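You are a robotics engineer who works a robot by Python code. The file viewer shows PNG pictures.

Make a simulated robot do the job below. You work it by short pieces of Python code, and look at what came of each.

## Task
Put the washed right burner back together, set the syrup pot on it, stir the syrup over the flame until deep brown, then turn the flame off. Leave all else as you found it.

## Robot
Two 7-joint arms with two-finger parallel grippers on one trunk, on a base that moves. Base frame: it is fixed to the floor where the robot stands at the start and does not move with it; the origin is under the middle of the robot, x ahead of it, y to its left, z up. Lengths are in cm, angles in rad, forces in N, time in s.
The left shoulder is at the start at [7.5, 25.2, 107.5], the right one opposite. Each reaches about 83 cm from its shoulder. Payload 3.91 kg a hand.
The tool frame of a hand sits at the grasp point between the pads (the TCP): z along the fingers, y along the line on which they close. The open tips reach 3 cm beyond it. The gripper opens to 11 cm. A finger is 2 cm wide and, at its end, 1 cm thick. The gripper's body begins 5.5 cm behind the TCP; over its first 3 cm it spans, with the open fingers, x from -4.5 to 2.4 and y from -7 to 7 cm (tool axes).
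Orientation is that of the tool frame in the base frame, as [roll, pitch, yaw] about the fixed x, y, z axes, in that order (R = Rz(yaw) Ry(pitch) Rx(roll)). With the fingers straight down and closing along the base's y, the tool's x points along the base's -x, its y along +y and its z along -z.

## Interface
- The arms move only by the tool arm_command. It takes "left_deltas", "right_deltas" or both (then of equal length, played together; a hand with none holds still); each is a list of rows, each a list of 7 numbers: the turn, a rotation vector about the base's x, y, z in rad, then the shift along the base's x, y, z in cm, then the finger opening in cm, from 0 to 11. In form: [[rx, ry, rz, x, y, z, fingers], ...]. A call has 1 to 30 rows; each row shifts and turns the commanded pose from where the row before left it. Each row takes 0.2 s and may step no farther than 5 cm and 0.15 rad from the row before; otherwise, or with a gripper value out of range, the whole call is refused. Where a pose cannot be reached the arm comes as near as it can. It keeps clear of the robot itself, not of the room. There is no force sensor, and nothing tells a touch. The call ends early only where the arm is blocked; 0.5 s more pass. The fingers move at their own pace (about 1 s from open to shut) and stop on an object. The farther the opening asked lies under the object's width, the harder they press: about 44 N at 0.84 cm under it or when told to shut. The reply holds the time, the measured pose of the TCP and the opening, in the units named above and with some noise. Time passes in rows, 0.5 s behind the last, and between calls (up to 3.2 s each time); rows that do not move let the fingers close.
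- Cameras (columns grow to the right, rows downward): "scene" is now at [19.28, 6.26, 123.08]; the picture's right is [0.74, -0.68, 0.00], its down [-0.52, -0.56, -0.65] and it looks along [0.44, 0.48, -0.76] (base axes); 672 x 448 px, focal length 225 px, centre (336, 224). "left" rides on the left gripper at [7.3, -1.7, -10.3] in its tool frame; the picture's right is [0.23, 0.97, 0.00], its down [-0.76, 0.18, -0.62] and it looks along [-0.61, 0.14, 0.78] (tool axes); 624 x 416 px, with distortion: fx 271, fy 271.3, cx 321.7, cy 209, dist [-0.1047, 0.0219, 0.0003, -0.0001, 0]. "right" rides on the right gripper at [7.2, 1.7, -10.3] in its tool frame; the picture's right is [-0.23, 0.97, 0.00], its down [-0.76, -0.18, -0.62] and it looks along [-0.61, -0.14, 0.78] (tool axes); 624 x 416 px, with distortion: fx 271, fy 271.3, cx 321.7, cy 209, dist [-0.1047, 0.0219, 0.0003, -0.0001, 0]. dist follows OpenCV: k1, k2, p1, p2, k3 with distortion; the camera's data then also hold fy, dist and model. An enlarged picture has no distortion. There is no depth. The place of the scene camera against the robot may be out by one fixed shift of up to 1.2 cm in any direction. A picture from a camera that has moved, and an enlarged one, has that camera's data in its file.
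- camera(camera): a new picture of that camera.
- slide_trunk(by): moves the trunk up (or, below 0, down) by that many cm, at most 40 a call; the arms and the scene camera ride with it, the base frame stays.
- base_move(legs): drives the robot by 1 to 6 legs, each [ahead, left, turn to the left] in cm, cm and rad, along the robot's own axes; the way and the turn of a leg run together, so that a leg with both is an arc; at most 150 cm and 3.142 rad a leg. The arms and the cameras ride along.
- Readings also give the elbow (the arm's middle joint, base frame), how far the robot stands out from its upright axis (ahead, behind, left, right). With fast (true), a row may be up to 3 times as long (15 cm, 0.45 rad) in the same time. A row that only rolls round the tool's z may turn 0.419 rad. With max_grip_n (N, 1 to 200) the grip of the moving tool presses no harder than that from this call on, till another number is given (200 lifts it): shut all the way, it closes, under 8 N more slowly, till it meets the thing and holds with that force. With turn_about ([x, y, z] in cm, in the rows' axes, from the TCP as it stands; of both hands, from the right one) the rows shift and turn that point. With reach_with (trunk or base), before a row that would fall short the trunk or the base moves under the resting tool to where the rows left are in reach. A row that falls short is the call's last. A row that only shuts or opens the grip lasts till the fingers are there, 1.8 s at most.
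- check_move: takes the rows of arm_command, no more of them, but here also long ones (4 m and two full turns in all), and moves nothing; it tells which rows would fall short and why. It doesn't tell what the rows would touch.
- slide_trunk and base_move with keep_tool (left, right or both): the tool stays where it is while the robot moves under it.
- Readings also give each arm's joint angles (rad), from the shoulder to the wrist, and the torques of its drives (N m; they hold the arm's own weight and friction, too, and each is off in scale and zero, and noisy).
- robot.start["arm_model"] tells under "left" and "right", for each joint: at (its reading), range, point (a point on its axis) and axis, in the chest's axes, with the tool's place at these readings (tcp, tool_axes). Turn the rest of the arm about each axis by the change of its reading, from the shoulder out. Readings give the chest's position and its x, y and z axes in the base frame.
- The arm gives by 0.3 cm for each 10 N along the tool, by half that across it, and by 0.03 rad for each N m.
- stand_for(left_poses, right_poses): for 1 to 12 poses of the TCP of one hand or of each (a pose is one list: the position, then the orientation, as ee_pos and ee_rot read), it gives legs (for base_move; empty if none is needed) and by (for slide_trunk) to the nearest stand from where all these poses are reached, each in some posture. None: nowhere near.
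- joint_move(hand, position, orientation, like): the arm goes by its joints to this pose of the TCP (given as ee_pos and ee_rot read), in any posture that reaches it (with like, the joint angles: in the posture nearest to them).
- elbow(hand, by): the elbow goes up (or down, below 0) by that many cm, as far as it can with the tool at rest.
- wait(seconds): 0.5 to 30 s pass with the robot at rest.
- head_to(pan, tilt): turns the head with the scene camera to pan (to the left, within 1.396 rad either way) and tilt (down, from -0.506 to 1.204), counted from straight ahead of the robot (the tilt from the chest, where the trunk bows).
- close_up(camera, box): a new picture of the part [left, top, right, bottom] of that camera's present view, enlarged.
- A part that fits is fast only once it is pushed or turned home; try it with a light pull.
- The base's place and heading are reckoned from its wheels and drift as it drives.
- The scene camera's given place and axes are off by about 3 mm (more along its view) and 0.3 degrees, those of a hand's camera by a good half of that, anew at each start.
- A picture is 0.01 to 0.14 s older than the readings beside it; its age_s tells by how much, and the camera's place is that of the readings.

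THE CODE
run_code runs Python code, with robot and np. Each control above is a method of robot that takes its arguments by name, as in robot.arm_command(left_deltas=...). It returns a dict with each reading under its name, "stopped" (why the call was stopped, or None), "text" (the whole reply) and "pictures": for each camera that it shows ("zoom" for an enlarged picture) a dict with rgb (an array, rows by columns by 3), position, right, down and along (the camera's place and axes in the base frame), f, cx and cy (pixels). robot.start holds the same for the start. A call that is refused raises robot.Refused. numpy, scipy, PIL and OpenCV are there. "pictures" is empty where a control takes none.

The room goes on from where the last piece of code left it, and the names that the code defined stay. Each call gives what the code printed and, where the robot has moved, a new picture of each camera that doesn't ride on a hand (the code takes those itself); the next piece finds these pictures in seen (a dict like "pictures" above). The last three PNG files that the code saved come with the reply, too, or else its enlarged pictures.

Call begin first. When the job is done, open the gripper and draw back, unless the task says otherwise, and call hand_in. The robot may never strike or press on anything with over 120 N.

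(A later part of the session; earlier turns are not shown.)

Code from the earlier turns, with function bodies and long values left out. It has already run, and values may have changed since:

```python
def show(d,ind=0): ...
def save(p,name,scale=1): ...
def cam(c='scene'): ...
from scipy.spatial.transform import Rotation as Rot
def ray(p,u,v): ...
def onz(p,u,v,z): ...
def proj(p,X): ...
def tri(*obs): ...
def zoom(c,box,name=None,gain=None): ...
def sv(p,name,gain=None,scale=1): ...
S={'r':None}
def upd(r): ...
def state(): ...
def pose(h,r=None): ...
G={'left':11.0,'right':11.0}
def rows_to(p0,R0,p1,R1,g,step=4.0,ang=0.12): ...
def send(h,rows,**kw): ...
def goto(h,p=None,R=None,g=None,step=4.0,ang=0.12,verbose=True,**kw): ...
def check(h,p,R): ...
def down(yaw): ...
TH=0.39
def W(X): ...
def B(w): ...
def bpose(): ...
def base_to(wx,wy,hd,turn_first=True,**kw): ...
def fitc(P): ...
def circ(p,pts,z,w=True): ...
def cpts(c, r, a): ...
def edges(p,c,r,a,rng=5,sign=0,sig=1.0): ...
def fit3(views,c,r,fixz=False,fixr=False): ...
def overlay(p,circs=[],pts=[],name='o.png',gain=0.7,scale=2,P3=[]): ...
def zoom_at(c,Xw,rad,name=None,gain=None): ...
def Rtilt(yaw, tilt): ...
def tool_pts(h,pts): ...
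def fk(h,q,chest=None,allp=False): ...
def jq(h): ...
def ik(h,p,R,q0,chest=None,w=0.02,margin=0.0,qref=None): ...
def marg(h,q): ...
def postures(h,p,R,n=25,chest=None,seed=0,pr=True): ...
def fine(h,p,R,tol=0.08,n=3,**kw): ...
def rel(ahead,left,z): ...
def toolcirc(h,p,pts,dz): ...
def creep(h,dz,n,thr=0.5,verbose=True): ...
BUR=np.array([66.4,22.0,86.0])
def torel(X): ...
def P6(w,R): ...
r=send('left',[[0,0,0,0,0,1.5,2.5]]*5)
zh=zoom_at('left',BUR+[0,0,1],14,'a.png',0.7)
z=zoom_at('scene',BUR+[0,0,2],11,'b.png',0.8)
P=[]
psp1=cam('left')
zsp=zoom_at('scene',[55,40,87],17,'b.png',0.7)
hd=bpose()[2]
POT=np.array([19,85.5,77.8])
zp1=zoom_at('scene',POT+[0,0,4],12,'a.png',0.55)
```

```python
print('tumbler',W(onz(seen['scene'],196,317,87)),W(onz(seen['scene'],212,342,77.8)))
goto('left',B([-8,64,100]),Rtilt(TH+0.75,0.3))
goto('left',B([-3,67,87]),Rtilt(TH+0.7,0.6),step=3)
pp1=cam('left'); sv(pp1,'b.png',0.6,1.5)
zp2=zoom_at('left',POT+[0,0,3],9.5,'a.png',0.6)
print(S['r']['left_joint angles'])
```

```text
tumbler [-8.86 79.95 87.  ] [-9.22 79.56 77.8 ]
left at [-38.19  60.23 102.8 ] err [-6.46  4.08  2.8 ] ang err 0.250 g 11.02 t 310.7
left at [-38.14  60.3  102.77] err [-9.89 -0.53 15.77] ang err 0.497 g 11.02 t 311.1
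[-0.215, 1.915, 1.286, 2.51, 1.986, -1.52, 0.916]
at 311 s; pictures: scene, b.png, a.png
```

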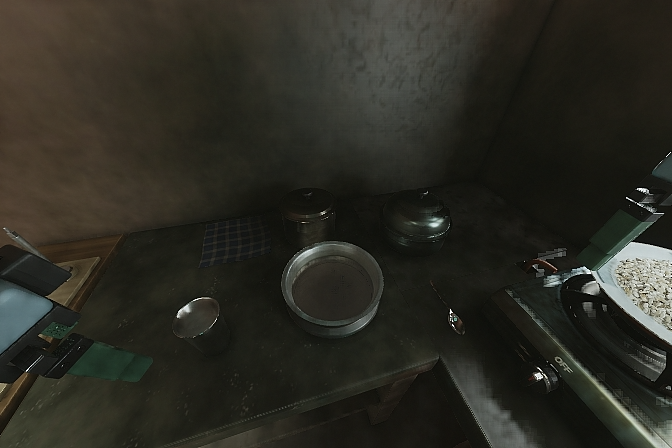

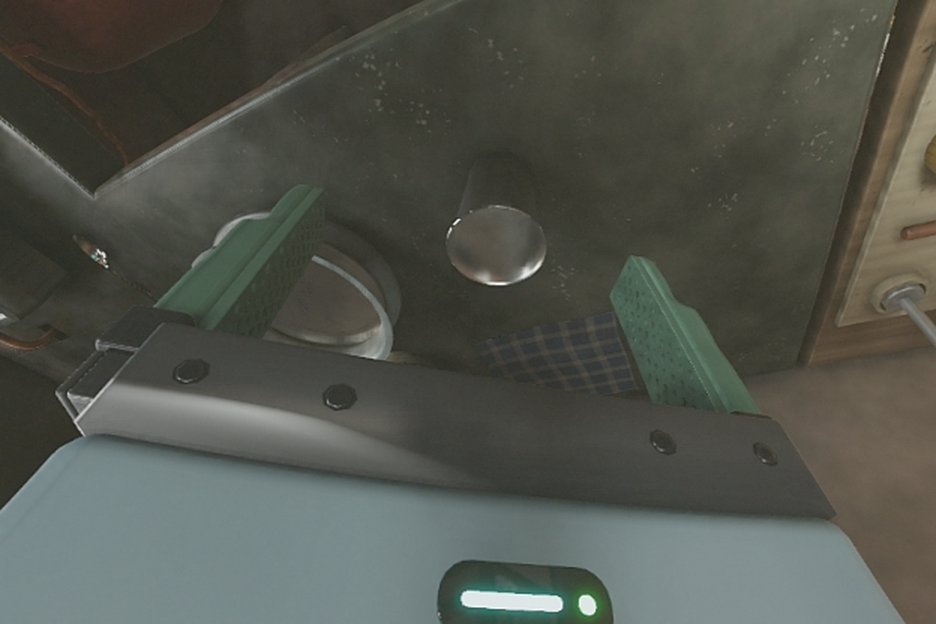

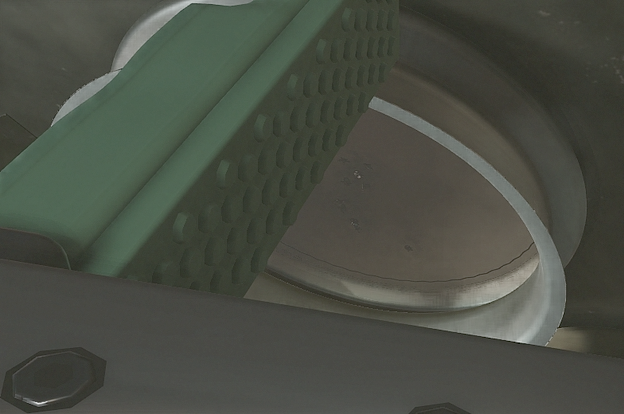

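```python
goto('left',rel(42,33,106),down(bpose()[2]))
base_to(0,12,TH+1.3)
R_=Rtilt(TH+1.05,0.75); Pv=B([2,62,85])
print(check('left',Pv+[0,0,10],R_))
goto('left',Pv+[0,0,12],R_)
print(check('left',Pv,R_))
goto('left',Pv,R_,step=3)
pp1=cam('left'); sv(pp1,'b.png',0.6,1.5)
zp2=zoom_at('left',POT+[0,0,3],9.5,'a.png',0.6)
print(S['r']['left_joint angles'],W(pp1['position']))
```

```text
left at [-46.53  68.84 105.97] err [-0.03 -0.13 -0.03] ang err 0.005 g 11.02 t 312.4
base W [-0.42 12.08] hd 1.687 t 315.0
every row is in reach
left at [-21.59  58.08  96.95] err [ 0.13 -0.02 -0.05] ang err 0.005 g 11.02 t 316.8
every row is in reach
left at [-21.43  58.03  85.28] err [ 0.29 -0.07  0.28] ang err 0.007 g 11.02 t 318.1
[-0.841, 2.524, 1.068, 2.297, 0.595, -1.19, 1.747] [-2.51 50.27 87.87]
at 318 s; pictures: scene, b.png, a.png
```

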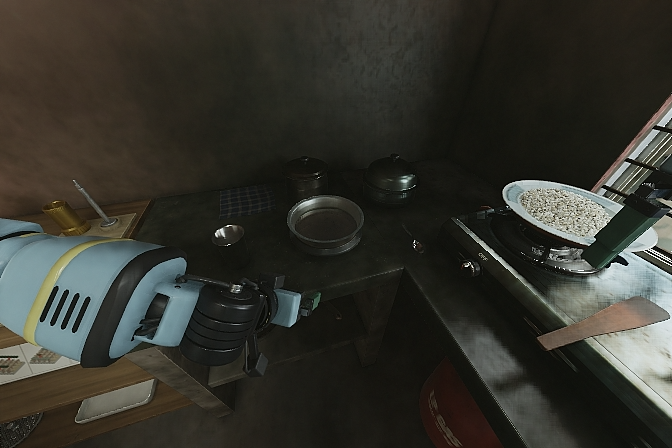

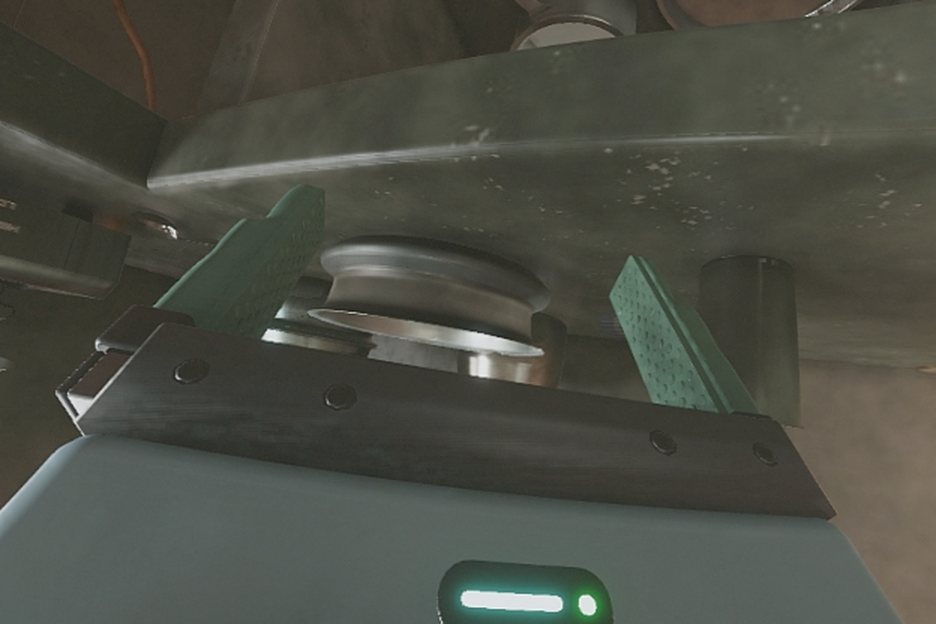

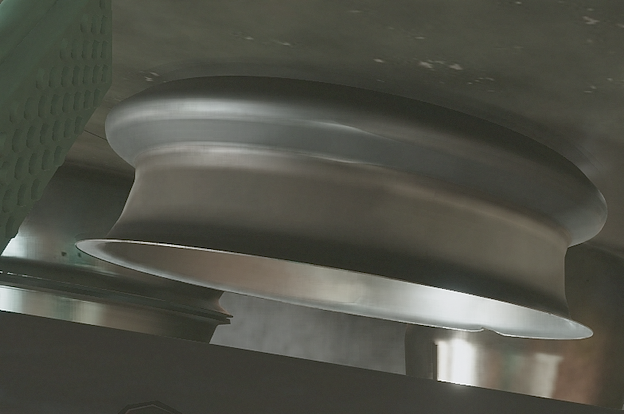

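```python
zp3=zoom_at('scene',POT+[0,0,4],12,'a.png',0.55)
rimpts=[(74,243),(110,239),(200,250),(350,272),(500,302),(594,333),(560,339),(440,325),(300,304),(150,273)]
c,r,e=fit3([(zp2,rimpts)],[17.5,85.5,84.2],11.0,fixr=True); print(c,r,e)
def prof(p,pts,c):
    out=[]
    for u,v in pts:
        o,d=ray(p,u,v); o=W(o); d=W(d); t=((c[:2]-o[:2])@d[:2])/(d[:2]@d[:2]); X=o+t*d
        out.append((round(float(np.linalg.norm(X[:2]-c[:2])),2),round(float(X[2]),2)))
    return out
print(prof(zp2,[(74,243),(100,236),(112,229),(122,212),(133,185),(135,169),(118,153),(105,130),(112,110),(135,93)],c))
print(prof(zp2,[(594,333),(572,318),(566,305),(565,280),(566,255),(571,246),(595,236),(608,212),(598,188),(570,160)],c))
r1=[(84,250),(300,66),(527,260),(310,433),(140,130),(470,130),(470,372),(150,385)]
print('rim old',circ(zp1,r1,c[2]))
for z_ in (78.3,78.8,79.3,79.8): print('syrup',z_,circ(zp1,[(138,290),(170,215),(300,158),(430,205),(474,295)],z_))
for z_ in (80,80.5,81,81.5): print('neck',z_,circ(zp1,[(130,270),(170,185),(300,130),(420,175),(482,280)],z_))
```

```text
[17.04 84.87 84.74] 11.0 0.3134853369998547
[(11.0, 84.68), (10.11, 84.18), (9.72, 83.79), (9.49, 83.01), (9.3, 81.8), (9.36, 81.13), (10.14, 80.66), (10.81, 79.89), (10.72, 78.99), (10.0, 78.0)]
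[(11.61, 84.75), (10.59, 84.22), (10.26, 83.69), (10.07, 82.6), (9.96, 81.48), (10.12, 81.06), (11.1, 80.52), (11.52, 79.41), (10.95, 78.35), (9.55, 77.14)]
rim old (array([16.82, 84.21]), np.float64(10.93), np.float64(0.13))
syrup 78.3 (array([16.83, 84.54]), np.float64(9.19), np.float64(0.11))
syrup 78.8 (array([16.76, 84.22]), np.float64(9.09), np.float64(0.11))
syrup 79.3 (array([16.69, 83.91]), np.float64(9.0), np.float64(0.11))
syrup 79.8 (array([16.62, 83.59]), np.float64(8.9), np.float64(0.11))
neck 80 (array([16.84, 84.9 ]), np.float64(9.39), np.float64(0.31))
neck 80.5 (array([16.77, 84.56]), np.float64(9.29), np.float64(0.31))
neck 81 (array([16.69, 84.23]), np.float64(9.18), np.float64(0.31))
neck 81.5 (array([16.62, 83.9 ]), np.float64(9.08), np.float64(0.3))
at 318 s; pictures: a.png
```

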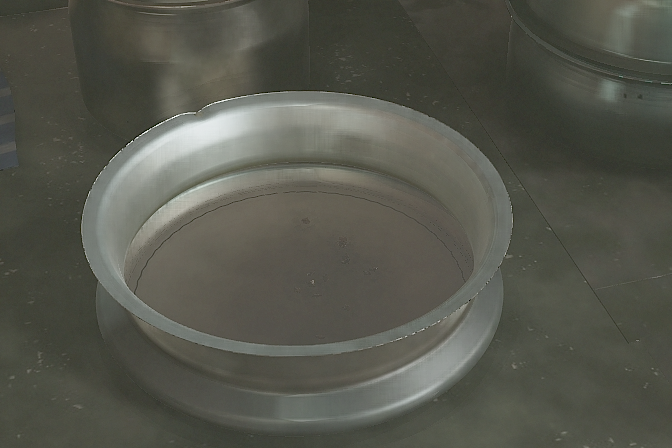

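```python
goto('left',Pv+[0,0,18],Rtilt(TH+1.2,0.2))
goto('left',rel(42,33,108),down(bpose()[2]))
def Rside(hd,side,lean,pitch=0):  # side +1 left hand: fingers lean inward
    return Rot.from_euler('z',hd)*Rot.from_euler('y',-pitch)*Rot.from_euler('x',-side*lean)*down(0)
hd=bpose()[2]
print(Rside(0,1,0.4).apply([0,0,1]))
for a,z_ in [(50,85),(50,105),(57,97)]:
    print('---',a,z_)
    o=postures('left',rel(a,10,z_),Rside(hd,1,0.4),n=30)
```

```text
left at [-22.22  58.2  102.79] err [-0.5   0.1  -0.21] ang err 0.006 g 11.02 t 319.5
left at [-42.42  49.17 107.64] err [ 0.21  0.29 -0.36] ang err 0.004 g 11.02 t 321.3
[ 0.   -0.39 -0.92]
--- 50 85
[ 1.87  0.68 -1.42  1.84 -1.58  1.25 -2.03] margin 0.68 elbow [-33.51  57.12 101.76]
[ 1.64  0.63 -1.12  1.84  1.42 -1.45  1.1 ] margin 0.55 elbow [-32.47  55.82  96.22]
[ 1.63  0.62 -1.1   1.84 -1.73  1.47 -2.05] margin 0.54 elbow [-32.33  55.69  95.79]
[ 1.46  0.53 -0.88  1.84  1.29 -1.64  1.06] margin 0.37 elbow [-30.37  54.11  91.46]
[ 1.26  0.32 -0.56  1.84 -2.08  1.92 -2.2 ] margin 0.09 elbow [-25.22  50.74  85.58]
[ 1.26  0.31 -0.55  1.84  1.05 -1.92  0.93] margin 0.08 elbow [-25.03  50.62  85.43]
[-0.78  2.53  1.08  1.84  1.9  -0.83  1.04] margin 0.04 elbow [-31.54  57.83 113.68]
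[-1.15  2.45  1.57  1.84  1.63 -1.15  1.11] margin 0.00 elbow [-33.55  57.54 104.56]
--- 50 105
[ 2.25  0.64 -1.31  1.75 -1.24  1.51 -1.97] margin 0.49 elbow [-32.02  57.87 112.61]
[ 2.07  0.58 -1.06  1.75 -1.37  1.68 -1.92] margin 0.32 elbow [-30.19  58.67 108.05]
[ 2.02  0.55 -0.99  1.75  1.73 -1.73  1.23] margin 0.27 elbow [-29.5   58.8  106.78]
[-0.83  2.49  1.74  1.75  1.95 -1.46  1.16] margin 0.07 elbow [-32.4   57.5  114.08]
[-0.32  2.57  1.06  1.75  2.38 -1.08  0.89] margin 0.00 elbow [-31.83  52.78 125.95]
[ 1.81  0.38 -0.66  1.75  1.53 -2.01  1.25] margin 0.00 elbow [-24.6   58.65 100.72]
[ 1.81  0.38 -0.66  1.75 -1.61  2.01 -1.89] margin 0.00 elbow [-24.6   58.65 100.73]
--- 57 97
[ 2.09  0.55 -1.35  1.52 -1.37  1.45 -2.17] margin 0.55 elbow [-29.12  58.89 108.09]
[ 1.96  0.51 -1.14  1.52  1.64 -1.59  0.99] margin 0.42 elbow [-28.04  58.9  104.53]
[ 1.89  0.48 -1.03  1.52 -1.57  1.65 -2.15] margin 0.35 elbow [-27.26  58.79 102.81]
[ 1.82  0.44 -0.91  1.52  1.48 -1.74  0.99] margin 0.27 elbow [-26.08  58.54 100.75]
[ 1.73  0.36 -0.75  1.52  1.36 -1.86  0.97] margin 0.15 elbow [-24.07  57.98  98.13]
[ 1.64  0.25 -0.57  1.52  1.2  -2.    0.92] margin 0.01 elbow [-21.12  57.    95.44]
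[ 1.64  0.25 -0.56  1.52 -1.95  2.01 -2.22] margin 0.00 elbow [-20.99  56.96  95.35]
at 321 s; pictures: scene
```

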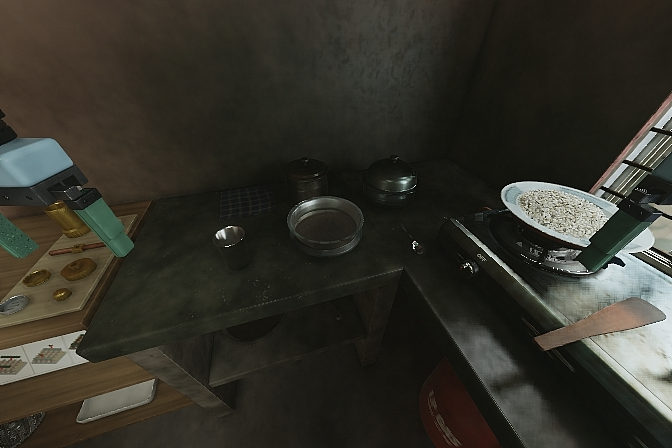

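```python
base_to(-8,12,TH+1.3)
hd=bpose()[2]
for h,s in (('left',1),('right',-1)):
    goto(h,rel(42,s*36,116),down(hd))
    r=upd(robot.joint_move(hand=h,position=[float(x) for x in rel(48,s*20,112)],orientation=[float(x) for x in Rside(hd,s,0.4).as_euler('xyz')],like=[2.3,0.75,-1.35,1.8,1.9,-1.5,1.1]))
    print(r[h+'_joint angles'],torel(r[h+'_ee_pos']),r['t'])
print(r['text'])
```

```text
base W [-8.44 12.06] hd 1.684 t 322.5
left at [-52.62  45.63 116.28] err [0.28 0.02 0.28] ang err 0.006 g 11.02 t 323.5
[2.346, 0.843, -1.213, 1.738, 2.056, -1.714, 1.063] [ 48.01  20.2  112.07] 329.5
right at [ 18.38  53.3  115.8 ] err [-0.27 -0.45 -0.2 ] ang err 0.003 g 10.99 t 330.6
[2.347, 0.853, -1.22, 1.747, 2.061, -1.707, 1.056] [ 47.92 -20.06 111.96] 336.5
t: 336.5
left_ee_pos: [-37.58, 53.36, 111.97]
left_ee_rot: [-2.738, 0.001, -1.46]
left_gripper_width: 11.02
left_joint angles: [2.337, 0.84, -1.206, 1.738, 2.053, -1.717, 1.056]
left_joint torques: [14.68, -1.18, 6.91, -0.11, 0.32, 0.4, -0.29]
left_elbow: [-63.6, 33.35, 114.35]
right_ee_pos: [2.14, 57.83, 111.96]
right_ee_rot: [2.738, 0.0, -1.456]
right_gripper_width: 10.99
right_joint angles: [2.347, 0.853, -1.22, 1.747, 2.061, -1.707, 1.056]
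right_joint torques: [15.68, -1.29, 7.47, -1.64, 0.18, 0.43, 0.1]
right_elbow: [32.22, 44.34, 114.32]
trunk travel left (down, up): [-34.4, 17.0]
robot x, y, heading: [-12.38, 7.95, 1.684]
stands out: [52.9, 30.8, 55.7, 56.0]
chest position: [-12.98, 13.65, 109.02]
chest axes: [[-0.0989, 0.8501, -0.5173], [-0.9933, -0.1155, 0.0001], [-0.0597, 0.5138, 0.8558]]
head pan, tilt: [0.002, 0.7]
at 336 s; pictures: scene
```

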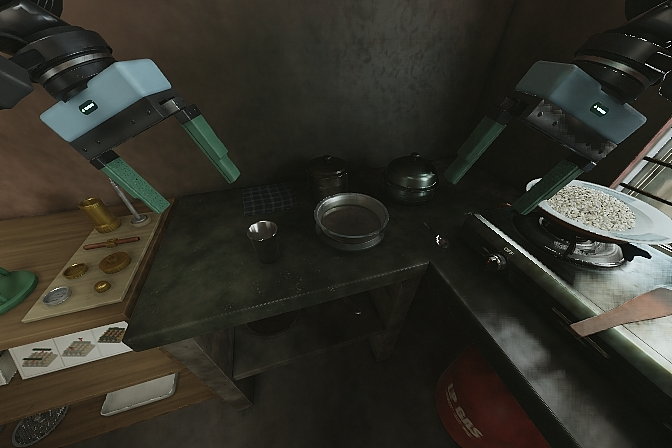

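```python
def goto2(pl_,Rl,pr_,Rr,gl=None,gr=None,step=3.0,ang=0.1,verbose=True,**kw):
    if gl is not None: G['left']=gl
    if gr is not None: G['right']=gr
    D={}; n=1
    for h,p,R in (('left',pl_,Rl),('right',pr_,Rr)):
        p0,R0=pose(h); dp=np.array(p)-p0; rv=(R*R0.inv()).as_rotvec(); D[h]=np.r_[rv,dp]
        n=max(n,int(np.ceil(max(np.linalg.norm(dp)/step,np.linalg.norm(rv)/ang))))
    r=send2([list(D['left']/n)+[G['left']]]*n,[list(D['right']/n)+[G['right']]]*n,**kw)
    if verbose:
        for h,p,R in (('left',pl_,Rl),('right',pr_,Rr)):
            p1,R1=pose(h); print(h,'W',W(p1),'err',W(p1-p),'ang %.3f'%(R1*R.inv()).magnitude(),'g',r[h+'_gripper_width'],jq(h))
    return r
def send2(L,R_,**kw):
    for i in range(0,len(L),30):
        r=upd(robot.arm_command(left_deltas=[[float(x) for x in row] for row in L[i:i+30]],right_deltas=[[float(x) for x in row] for row in R_[i:i+30]],**kw))
        if r.get('stopped'): break
    return r
base_to(5,35,TH+1.333)
hd=bpose()[2]
POT=np.array([17,84.5,77.8])
lat=np.array([-np.sin(hd),np.cos(hd),0]); fw=np.array([np.cos(hd),np.sin(hd),0])
LEAN=0.4
goto2(B(POT)+lat*13+[0,0,20],Rside(hd,1,LEAN),B(POT)-lat*13+[0,0,20],Rside(hd,-1,LEAN),gl=5,gr=5)
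zl_=zoom_at('left',POT+[0,0,5],15,'a.png',0.6)
zr_=zoom_at('right',POT+[0,0,5],15,'b.png',0.6)
zp4=zoom_at('scene',POT+[0,0,5],13,'c.png',0.55)
```

```text
base W [ 5.13 35.16] hd 1.728 t 339.1
left W [ 4.64 87.64 97.79] err [ 0.29  0.14 -0.01] ang 0.004 g 5.07 [ 2.08  0.72 -1.33  1.8   1.79 -1.44  1.09]
right W [29.8  81.58 97.76] err [ 0.15  0.07 -0.04] ang 0.007 g 4.96 [ 2.09  0.74 -1.33  1.81  1.79 -1.44  1.07]
at 341 s; pictures: scene, a.png, b.png, c.png
```

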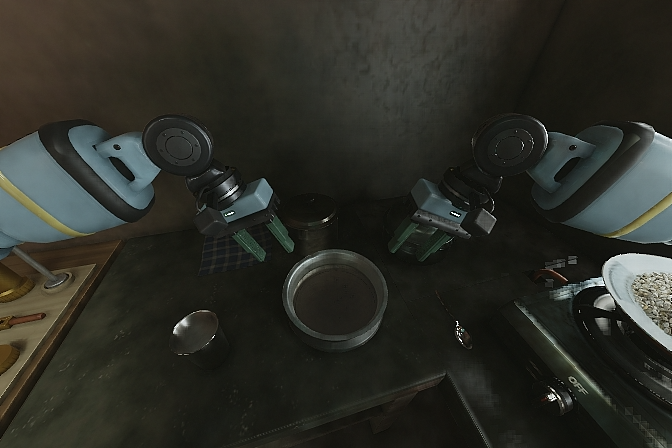

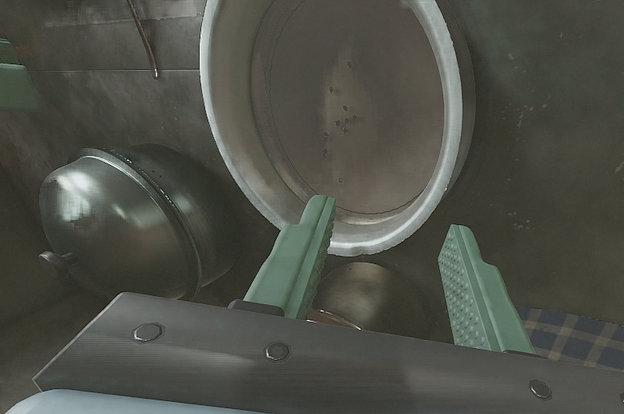

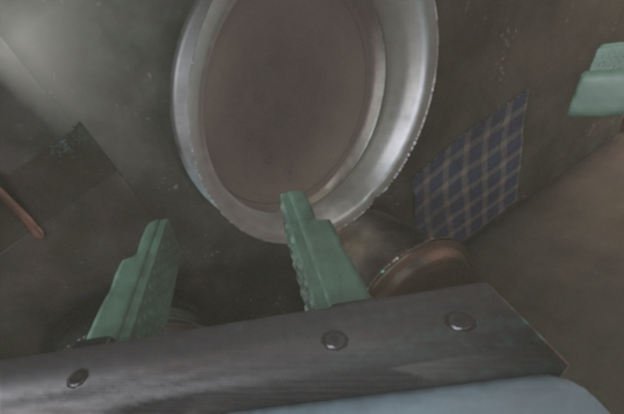

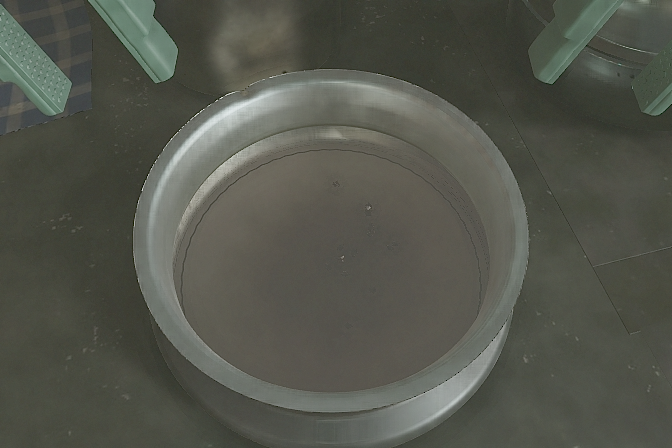

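```python
el=[(205,0),(200,60),(215,140),(265,215),(355,256),(425,221),(458,155),(463,100),(437,0)]
er=[(193,0),(171,90),(185,165),(225,217),(275,243),(345,227),(400,175),(434,85),(435,0)]
es=[(133,250),(180,130),(330,69),(470,122),(529,250),(470,365),(335,413),(200,370)]
print(fit3([(zl_,el),(zr_,er)],[17,84.5,84.6],11))
for z_ in (84,84.5,85): print(z_,circ(zl_,el,z_),circ(zr_,er,z_),circ(zp4,es,z_))
```

```text
(array([16.47, 84.53, 84.77]), np.float64(11.290966823632901), 0.06536193446133698)
84 (array([16.97, 84.66]), np.float64(11.62), np.float64(0.11)) (array([15.9 , 84.62]), np.float64(11.83), np.float64(0.49)) (array([16.64, 84.69]), np.float64(11.14), np.float64(0.14))
84.5 (array([16.63, 84.59]), np.float64(11.38), np.float64(0.1)) (array([16.21, 84.4 ]), np.float64(11.58), np.float64(0.48)) (array([16.56, 84.35]), np.float64(11.0), np.float64(0.14))
85 (array([16.29, 84.51]), np.float64(11.14), np.float64(0.1)) (array([16.51, 84.18]), np.float64(11.34), np.float64(0.47)) (array([16.48, 84.02]), np.float64(10.87), np.float64(0.14))
at 341 s; pictures: none, as the robot has not moved
```

```python
POT=np.array([16.45,84.45,77.8]); LEAN=0.5
RL,RR=Rside(hd,1,LEAN),Rside(hd,-1,LEAN)
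gL=B(POT)+lat*10.75+[0,0,6.85]; gR=B(POT)-lat*10.75+[0,0,6.85]
zL,zR=RL.apply([0,0,1]),RR.apply([0,0,1])
goto2(gL-zL*6,RL,gR-zR*6,RR,gl=3.2,gr=3.2,step=2)
print('elbows',W(np.array(S['r']['left_elbow'])),W(np.array(S['r']['right_elbow'])))
goto2(gL-zL*4.2,RL,gR-zR*4.2,RR,step=1)
a=zoom('left',[190,50,470,280]);b=zoom('right',[190,50,470,280])
sv(np.hstack([a['rgb'],b['rgb']]),'a.png',0.6)
zp4=zoom_at('scene',POT+[0,0,7],15,'c.png',0.55)
```

```text
left W [ 2.76 87.32 90.07] err [-0.43 -0.28  0.15] ang 0.004 g 3.15 [ 1.89  0.83 -1.33  1.86  1.72 -1.26  0.98]
right W [29.58 81.41 90.09] err [-0.13  0.1   0.17] ang 0.006 g 3.22 [ 1.9   0.79 -1.35  1.84  1.71 -1.25  1.  ]
elbows [-34.16  76.95 103.47] [ 57.76  55.64 103.94]
left W [ 4.3  87.64 88.32] err [ 0.27  0.25 -0.02] ang 0.004 g 3.15 [ 1.87  0.79 -1.37  1.83  1.69 -1.22  0.98]
right W [28.98 81.57 88.24] err [ 0.11  0.06 -0.1 ] ang 0.007 g 3.22 [ 1.88  0.78 -1.38  1.83  1.69 -1.21  0.99]
at 344 s; pictures: scene, a.png, c.png
```

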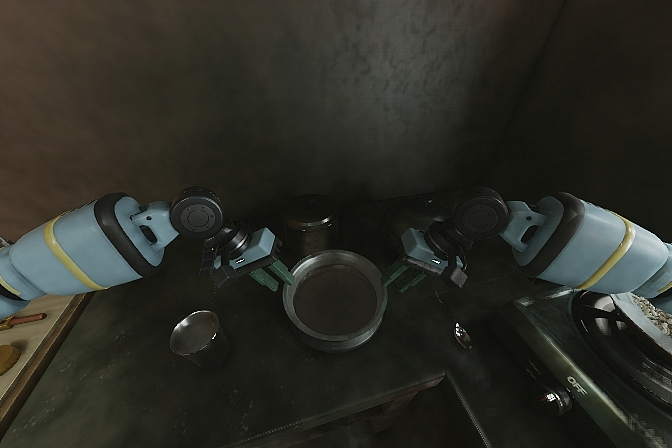

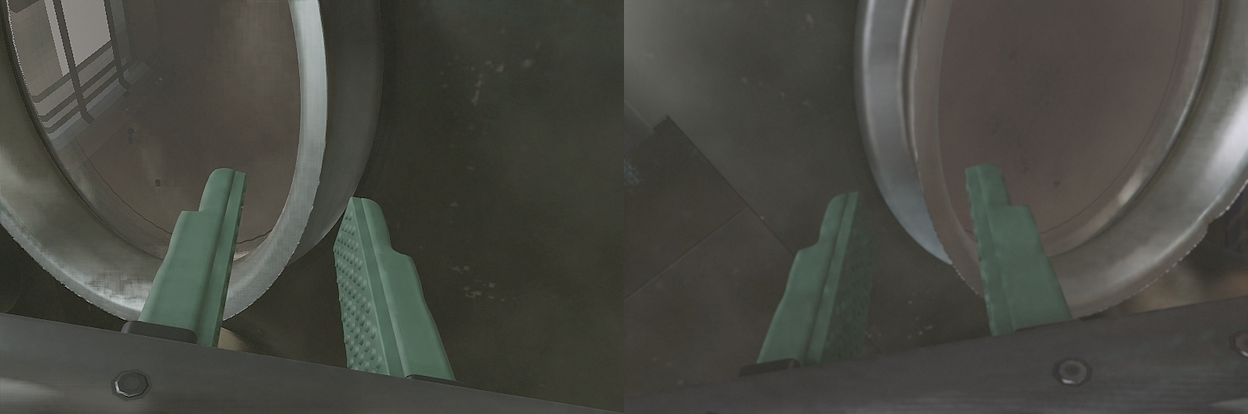

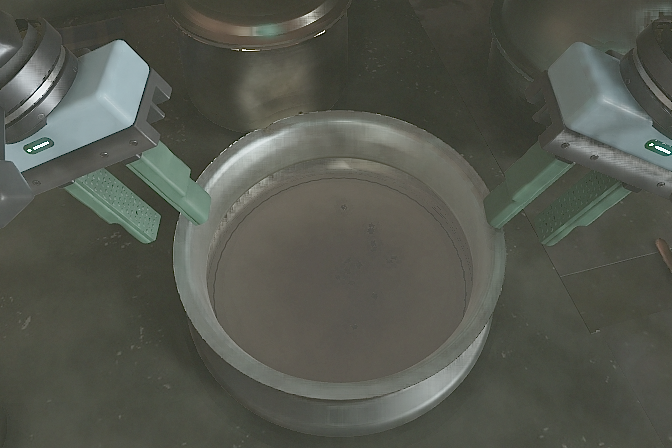

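```python
r=upd(robot.elbow(hand='right',by=13)); print(W(np.array(r['right_elbow'])),jq('right'),W(pose('right')[0]))
r=upd(robot.elbow(hand='left',by=10)); print(W(np.array(r['left_elbow'])),jq('left'),W(pose('left')[0]))
robot.head_to(pan=-0.8,tilt=0.6)
p=cam(); sv(p,'a.png',0.6,1.5)
robot.head_to(pan=0,tilt=0.7)
```

```text
[ 55.86  57.36 116.21] [ 2.47  0.69 -2.15  1.84  2.13 -0.77  0.81] [28.96 81.52 88.26]
[-31.61  78.17 113.3 ] [ 2.3   0.75 -1.97  1.82  1.98 -0.87  0.87] [ 4.32 87.64 88.32]
at 350 s; pictures: scene, a.png
```

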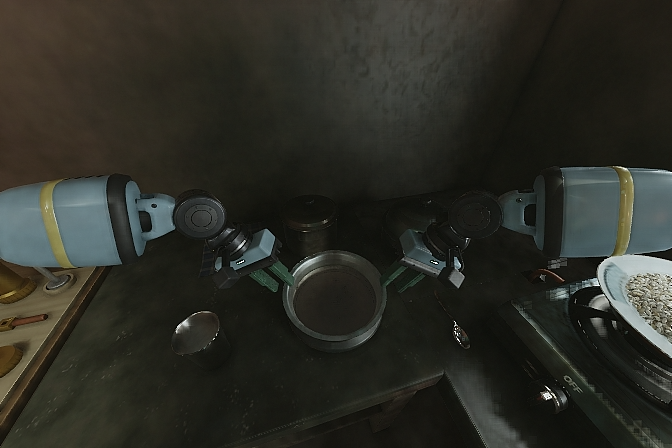

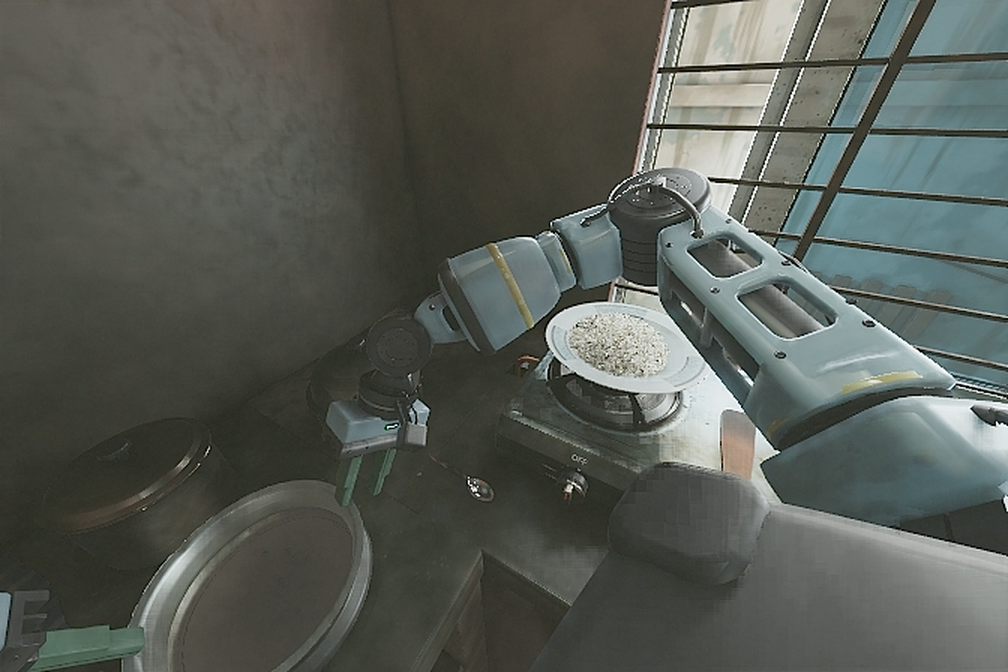

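```python
def fine2(pl_,Rl,pr_,Rr,tol=0.12,n=3):
    for i in range(n):
        if max(np.linalg.norm(pose('left')[0]-pl_),np.linalg.norm(pose('right')[0]-pr_))<tol: break
        goto2(pl_,Rl,pr_,Rr,verbose=False)
    print('fine err',W(pose('left')[0]-pl_),W(pose('right')[0]-pr_),'elbows',W(np.array(S['r']['left_elbow'])),W(np.array(S['r']['right_elbow'])))
goto2(gL-zL*2,RL,gR-zR*2,RR,step=0.8)
goto2(gL,RL,gR,RR,step=0.7)
fine2(gL,RL,gR,RR)
a=zoom('left',[190,50,470,280]);b=zoom('right',[190,50,470,280])
sv(np.hstack([a['rgb'],b['rgb']]),'a.png',0.6)
zp4=zoom_at('scene',POT+[0,0,7],12,'c.png',0.55)
```

```text
left W [ 4.93 86.96 86.31] err [-0.12 -0.19 -0.1 ] ang 0.008 g 3.15 [ 2.31  0.73 -1.98  1.84  1.95 -0.85  0.91]
right W [27.71 81.51 86.39] err [-0.13 -0.24 -0.02] ang 0.006 g 3.22 [ 2.44  0.66 -2.16  1.84  2.09 -0.72  0.85]
left W [ 6.04 86.86 84.59] err [ 0.05 -0.07 -0.06] ang 0.008 g 3.15 [ 2.27  0.7  -1.98  1.82  1.93 -0.81  0.91]
right W [27.   82.17 84.71] err [0.09 0.2  0.06] ang 0.008 g 3.22 [ 2.4   0.62 -2.16  1.81  2.07 -0.7   0.85]
fine err [ 0.03 -0.21  0.05] [-0.08  0.09 -0.06] elbows [-30.24  78.54 111.09] [ 54.57  59.21 114.55]
at 354 s; pictures: scene, a.png, c.png
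```

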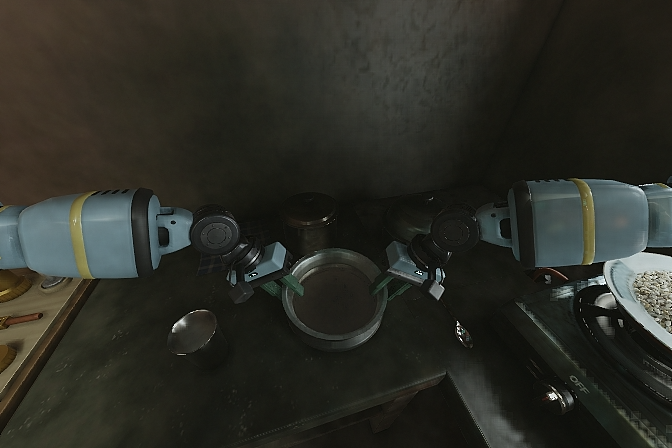

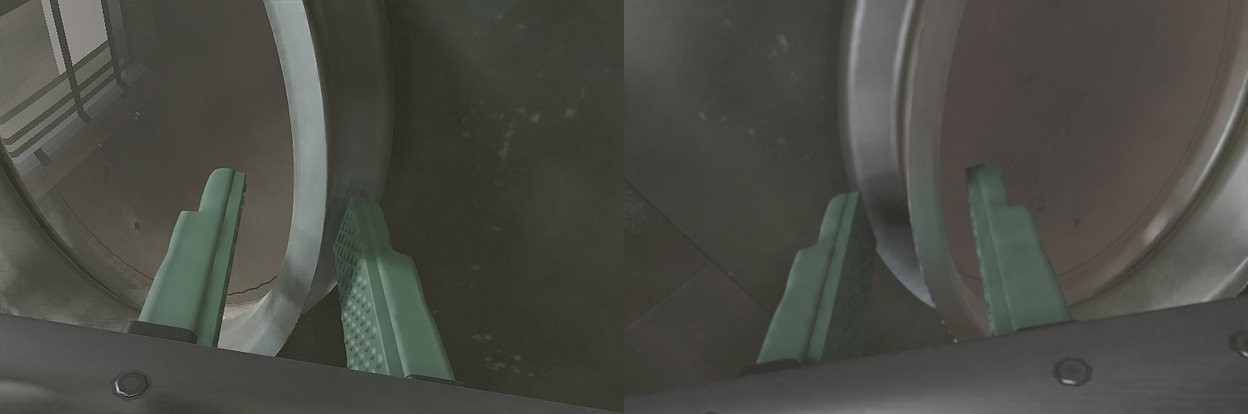

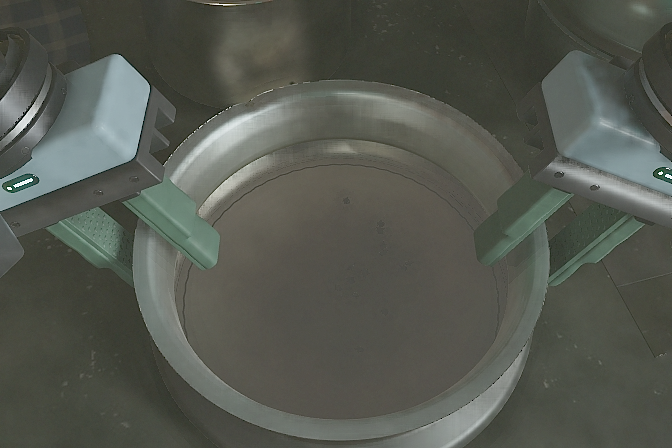

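```python
G['left']=G['right']=0
r=send2([[0]*6+[0]],[[0]*6+[0]],max_grip_n=30)
r=upd(robot.wait(seconds=1.5))
def st2():
    r=S['r']
    for h in ('left','right'): print(h,W(pose(h)[0]),np.array(r[h+'_ee_rot']),r[h+'_gripper_width'],r[h+'_joint torques'])
st2()
a=zoom('left',[190,50,470,280]);b=zoom('right',[190,50,470,280])
r=send2([[0,0,0,0,0,0.4,0]]*6,[[0,0,0,0,0,0.4,0]]*6)
st2()
a2=zoom('left',[190,50,470,280]);b2=zoom('right',[190,50,470,280])
sv(np.vstack([np.hstack([a['rgb'],b['rgb']]),np.hstack([a2['rgb'],b2['rgb']])]),'a.png',0.6)
zp4=zoom_at('scene',POT+[0,0,7],12,'c.png',0.55)
```

```text
left [ 6.13 86.8  84.8 ] [-2.64 -0.   -1.4 ] 1.0 [15.63, 0.79, 6.23, -0.23, 0.04, -0.8, -0.94]
right [26.8  81.87 84.81] [ 2.64  0.   -1.41] 1.02 [16.16, 0.84, 4.74, -3.59, -0.63, -0.39, -0.08]
left [ 6.17 86.79 87.  ] [-2.64 -0.01 -1.4 ] 0.99 [18.03, 0.73, 7.71, 0.16, 0.02, -0.64, -0.84]
right [26.75 82.03 86.87] [ 2.64  0.   -1.41] 1.02 [18.92, 2.25, 7.12, -3.86, -0.35, 0.12, 0.0]
at 359 s; pictures: scene, a.png, c.png
```

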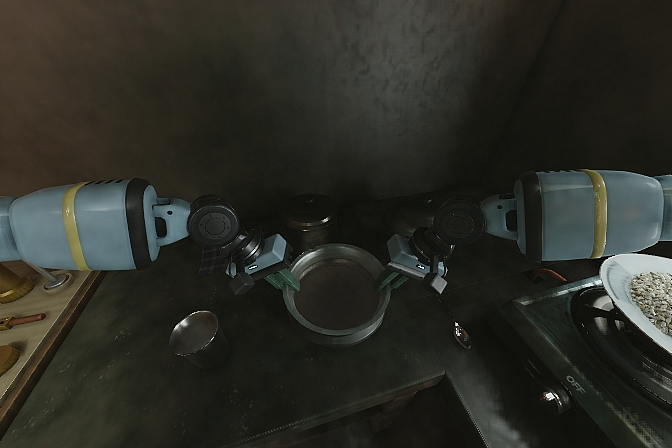

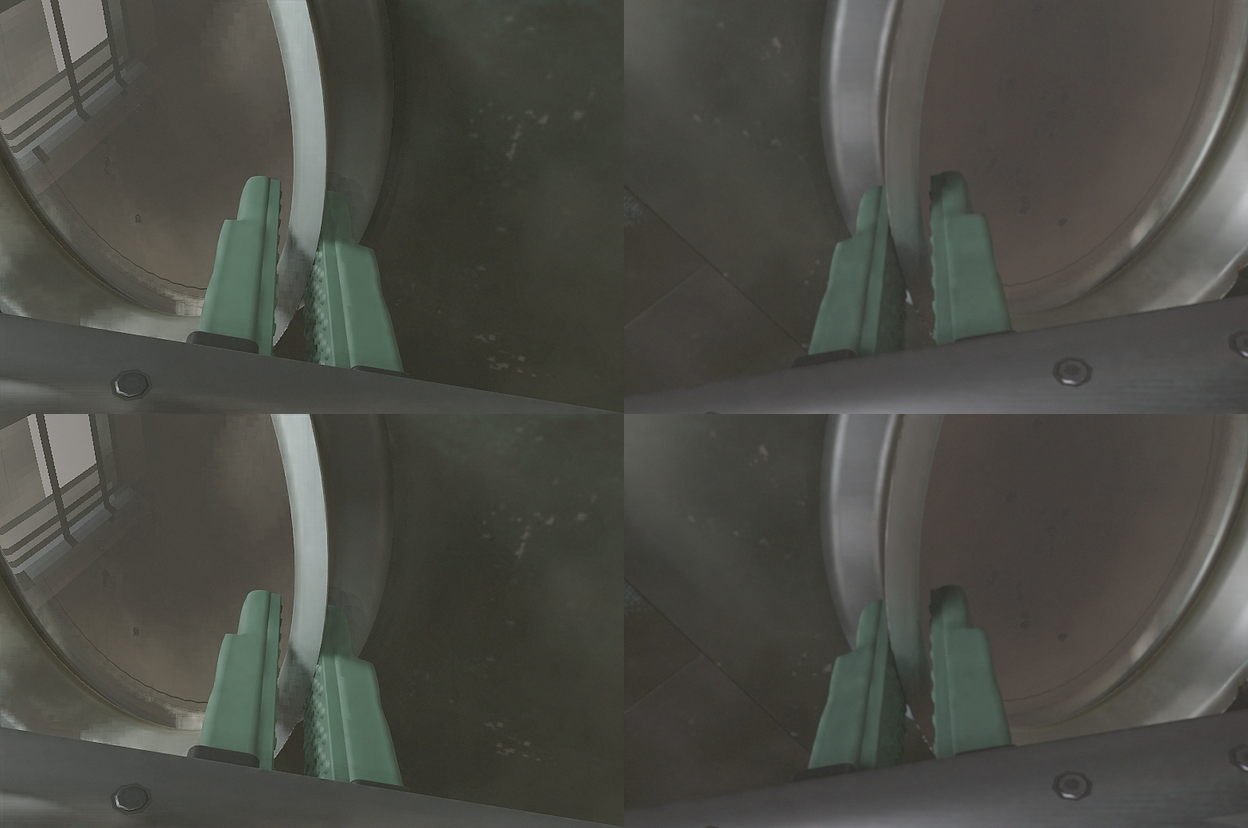

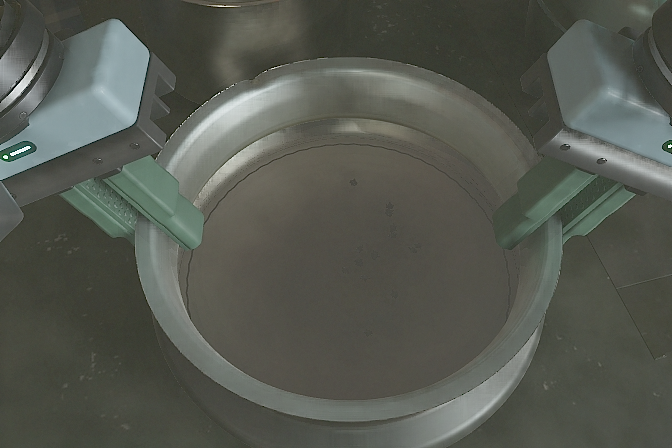

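```python
def both(d,n=None,step=2.0):
    d=np.array(d,float); n=n or max(2,int(np.ceil(np.linalg.norm(d)/step*1.5)))
    s=(1-np.cos(np.pi*np.arange(n+1)/n))/2; ds=np.diff(s)
    return send2([[0,0,0,*(d*k),G['left']] for k in ds],[[0,0,0,*(d*k),G['right']] for k in ds])
both([0,0,20]); st2()
print('elbows',W(np.array(S['r']['left_elbow'])),W(np.array(S['r']['right_elbow'])))
base_to(0,22,bpose()[2])
base_to(0,22,TH)
st2()
robot.head_to(pan=0,tilt=0.6)
```

```text
left [  6.09  87.05 106.81] [-2.64 -0.01 -1.4 ] 0.95 [18.29, -1.19, 9.29, -2.35, 0.59, -0.12, -0.89]
right [ 26.61  81.87 106.85] [ 2.64  0.   -1.41] 1.02 [17.61, -0.48, 8.13, -5.04, -0.06, 0.24, 0.11]
elbows [-30.74  76.08 121.  ] [ 54.75  55.88 122.25]
base W [-0.2  21.78] hd 1.728 t 364.2
base W [-0.1  21.67] hd 0.385 t 368.0
left [ 50.76  32.24 106.79] [-2.64 -0.02 -2.73] 0.92 [17.19, -2.36, 9.46, -1.11, 0.83, 0.3, -0.89]
right [ 50.42  11.37 106.89] [ 2.64  0.   -2.76] 1.02 [18.58, -1.32, 8.95, -4.52, 0.25, 1.02, 0.12]
at 369 s; pictures: scene
```

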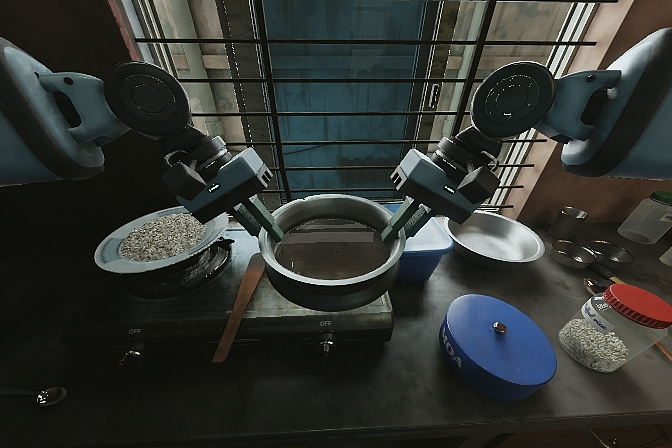

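```python
oR=W(onz(zsp,497,383,85.5)); oL=W(onz(zsp,81,245,85.5)); cc=W(onz(zsp,611,164,88.9)); print(oR,oL,cc)
base_to(8,22,bpose()[2])
st2()
zo1=zoom_at('scene',oR,6,'a.png',0.6); zo2=zoom_at('scene',oL,6)
a2=zoom('left',[190,50,470,280]);b2=zoom('right',[190,50,470,280])
sv(np.vstack([np.hstack([zo1['rgb'][:414,:624],zo2['rgb'][:414,:624]]),np.hstack([a2['rgb'],b2['rgb']])]),'a.png',0.6)
hl=cam('left'); hr=cam('right'); sv(np.hstack([hl['rgb'],hr['rgb']]),'b.png',0.7)
```

```text
[48.32 22.22 85.5 ] [47.81 58.47 85.5 ] [66.67 22.35 88.9 ]
base W [ 8.19 21.86] hd 0.382 t 370.9
left [ 58.8   32.61 106.92] [-2.64 -0.01 -2.73] 0.9 [16.18, -1.98, 9.52, -1.57, 0.51, 0.5, -0.62]
right [ 58.28  11.65 106.8 ] [ 2.64  0.01 -2.76] 1.02 [18.72, -0.96, 8.71, -4.2, 0.36, 0.78, 0.1]
at 373 s; pictures: scene, a.png, b.png
```

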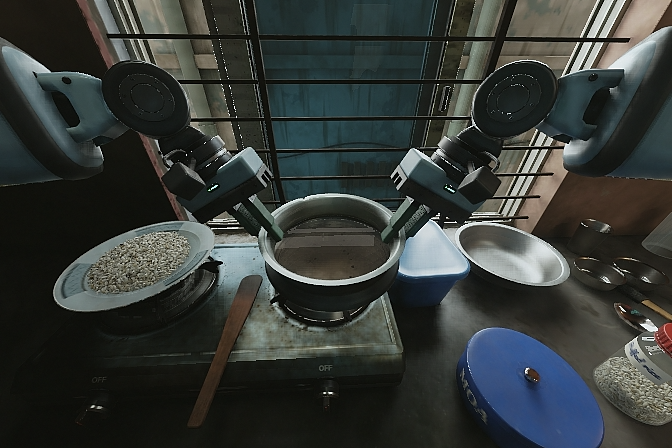

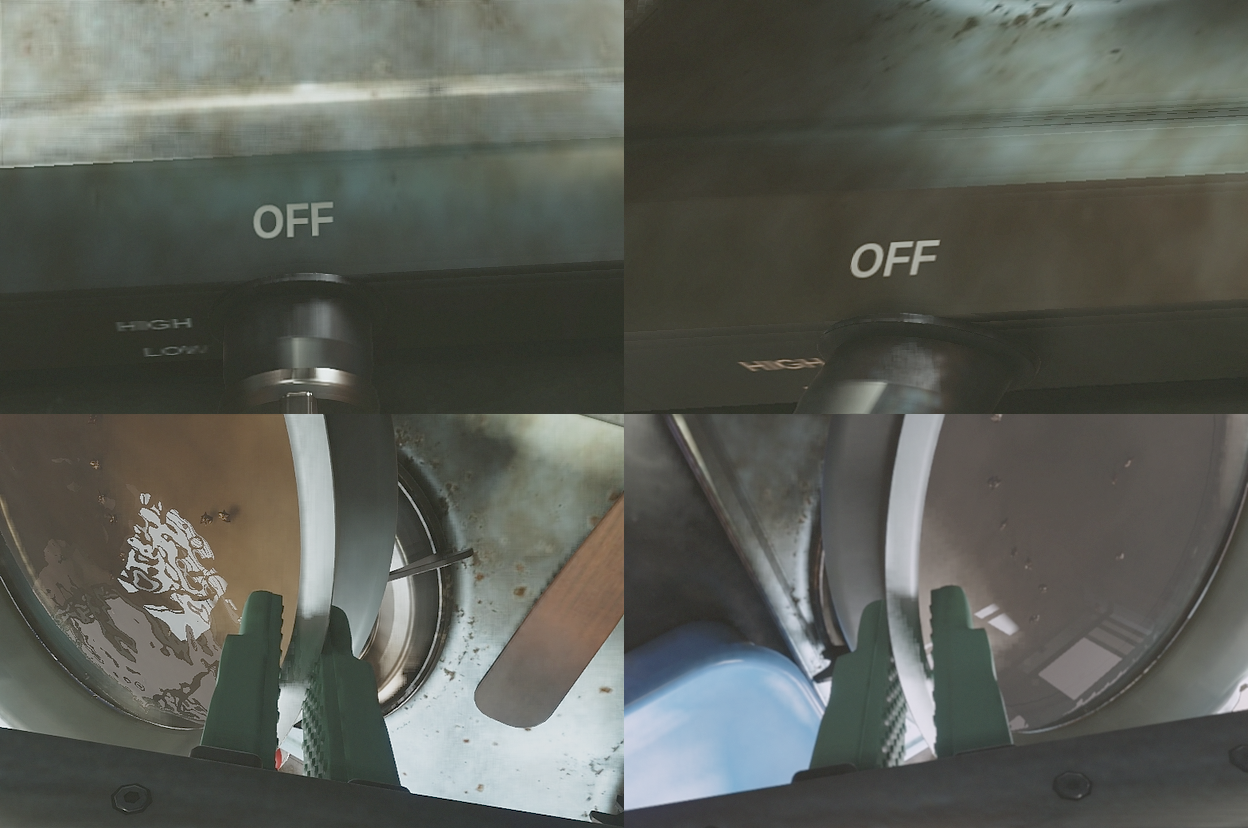

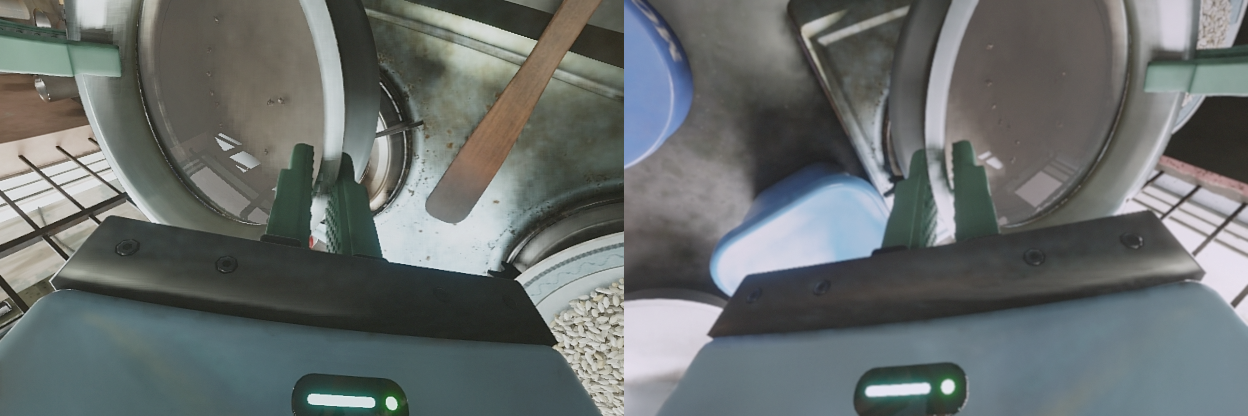

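```python
nR=W(onz(zo1,293,220,85.5)); nL=W(onz(zo2,894-624,259,85.5)); print(nR,nL)
def rigid(a0,a1,b0,b1):
    t=np.arctan2(*(b1-b0)[[1,0]])-np.arctan2(*(a1-a0)[[1,0]]); Rz=Rot.from_euler('z',t)
    return (lambda X: Rz.apply(np.array(X)-a0)+b0),t
Tf,t_=rigid(oR,oL,nR,nL); BUR=Tf(cc); print(BUR,t_)
print('left cam ring',circ(hl,[(385,67),(405,95),(416,140),(408,180),(385,210)],86.4))
zp5=zoom_at('scene',[58.5,22,104],12,'a.png',0.7)
mid=(W(pose('left')[0])+W(pose('right')[0]))/2; print(mid)
d=np.array([BUR[0]-0.15-mid[0],BUR[1]-0.1-mid[1],0])
both(B(d),step=2.5)
both([0,0,-7.0],step=2.5); st2()
print('elbows',W(np.array(S['r']['left_elbow'])),W(np.array(S['r']['right_elbow'])))
zp6=zoom_at('scene',BUR+[0,0,4],15,'b.png',0.7)
hl=cam('left'); hr=cam('right'); sv(np.hstack([hl['rgb'],hr['rgb']]),'c.png',0.7)
```

```text
[48.51 23.43 85.5 ] [47.07 59.64 85.5 ]
[66.85 24.04 88.9 ] 0.025484387378923445
left cam ring (array([66.31, 23.35]), np.float64(12.05), np.float64(0.03))
[ 58.54  22.13 106.86]
left [67.07 34.31 99.88] [-2.63 -0.02 -2.73] 0.9 [19.24, -0.76, 9.74, -1.29, 0.91, 0.36, -0.44]
right [66.41 13.23 99.63] [ 2.64  0.01 -2.77] 1.01 [22.58, -1.04, 9.86, -3.19, 0.59, 0.71, 0.1]
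elbows [ 43.42  63.53 116.17] [ 44.06 -17.31 117.93]
at 377 s; pictures: scene, a.png, b.png, c.png
```

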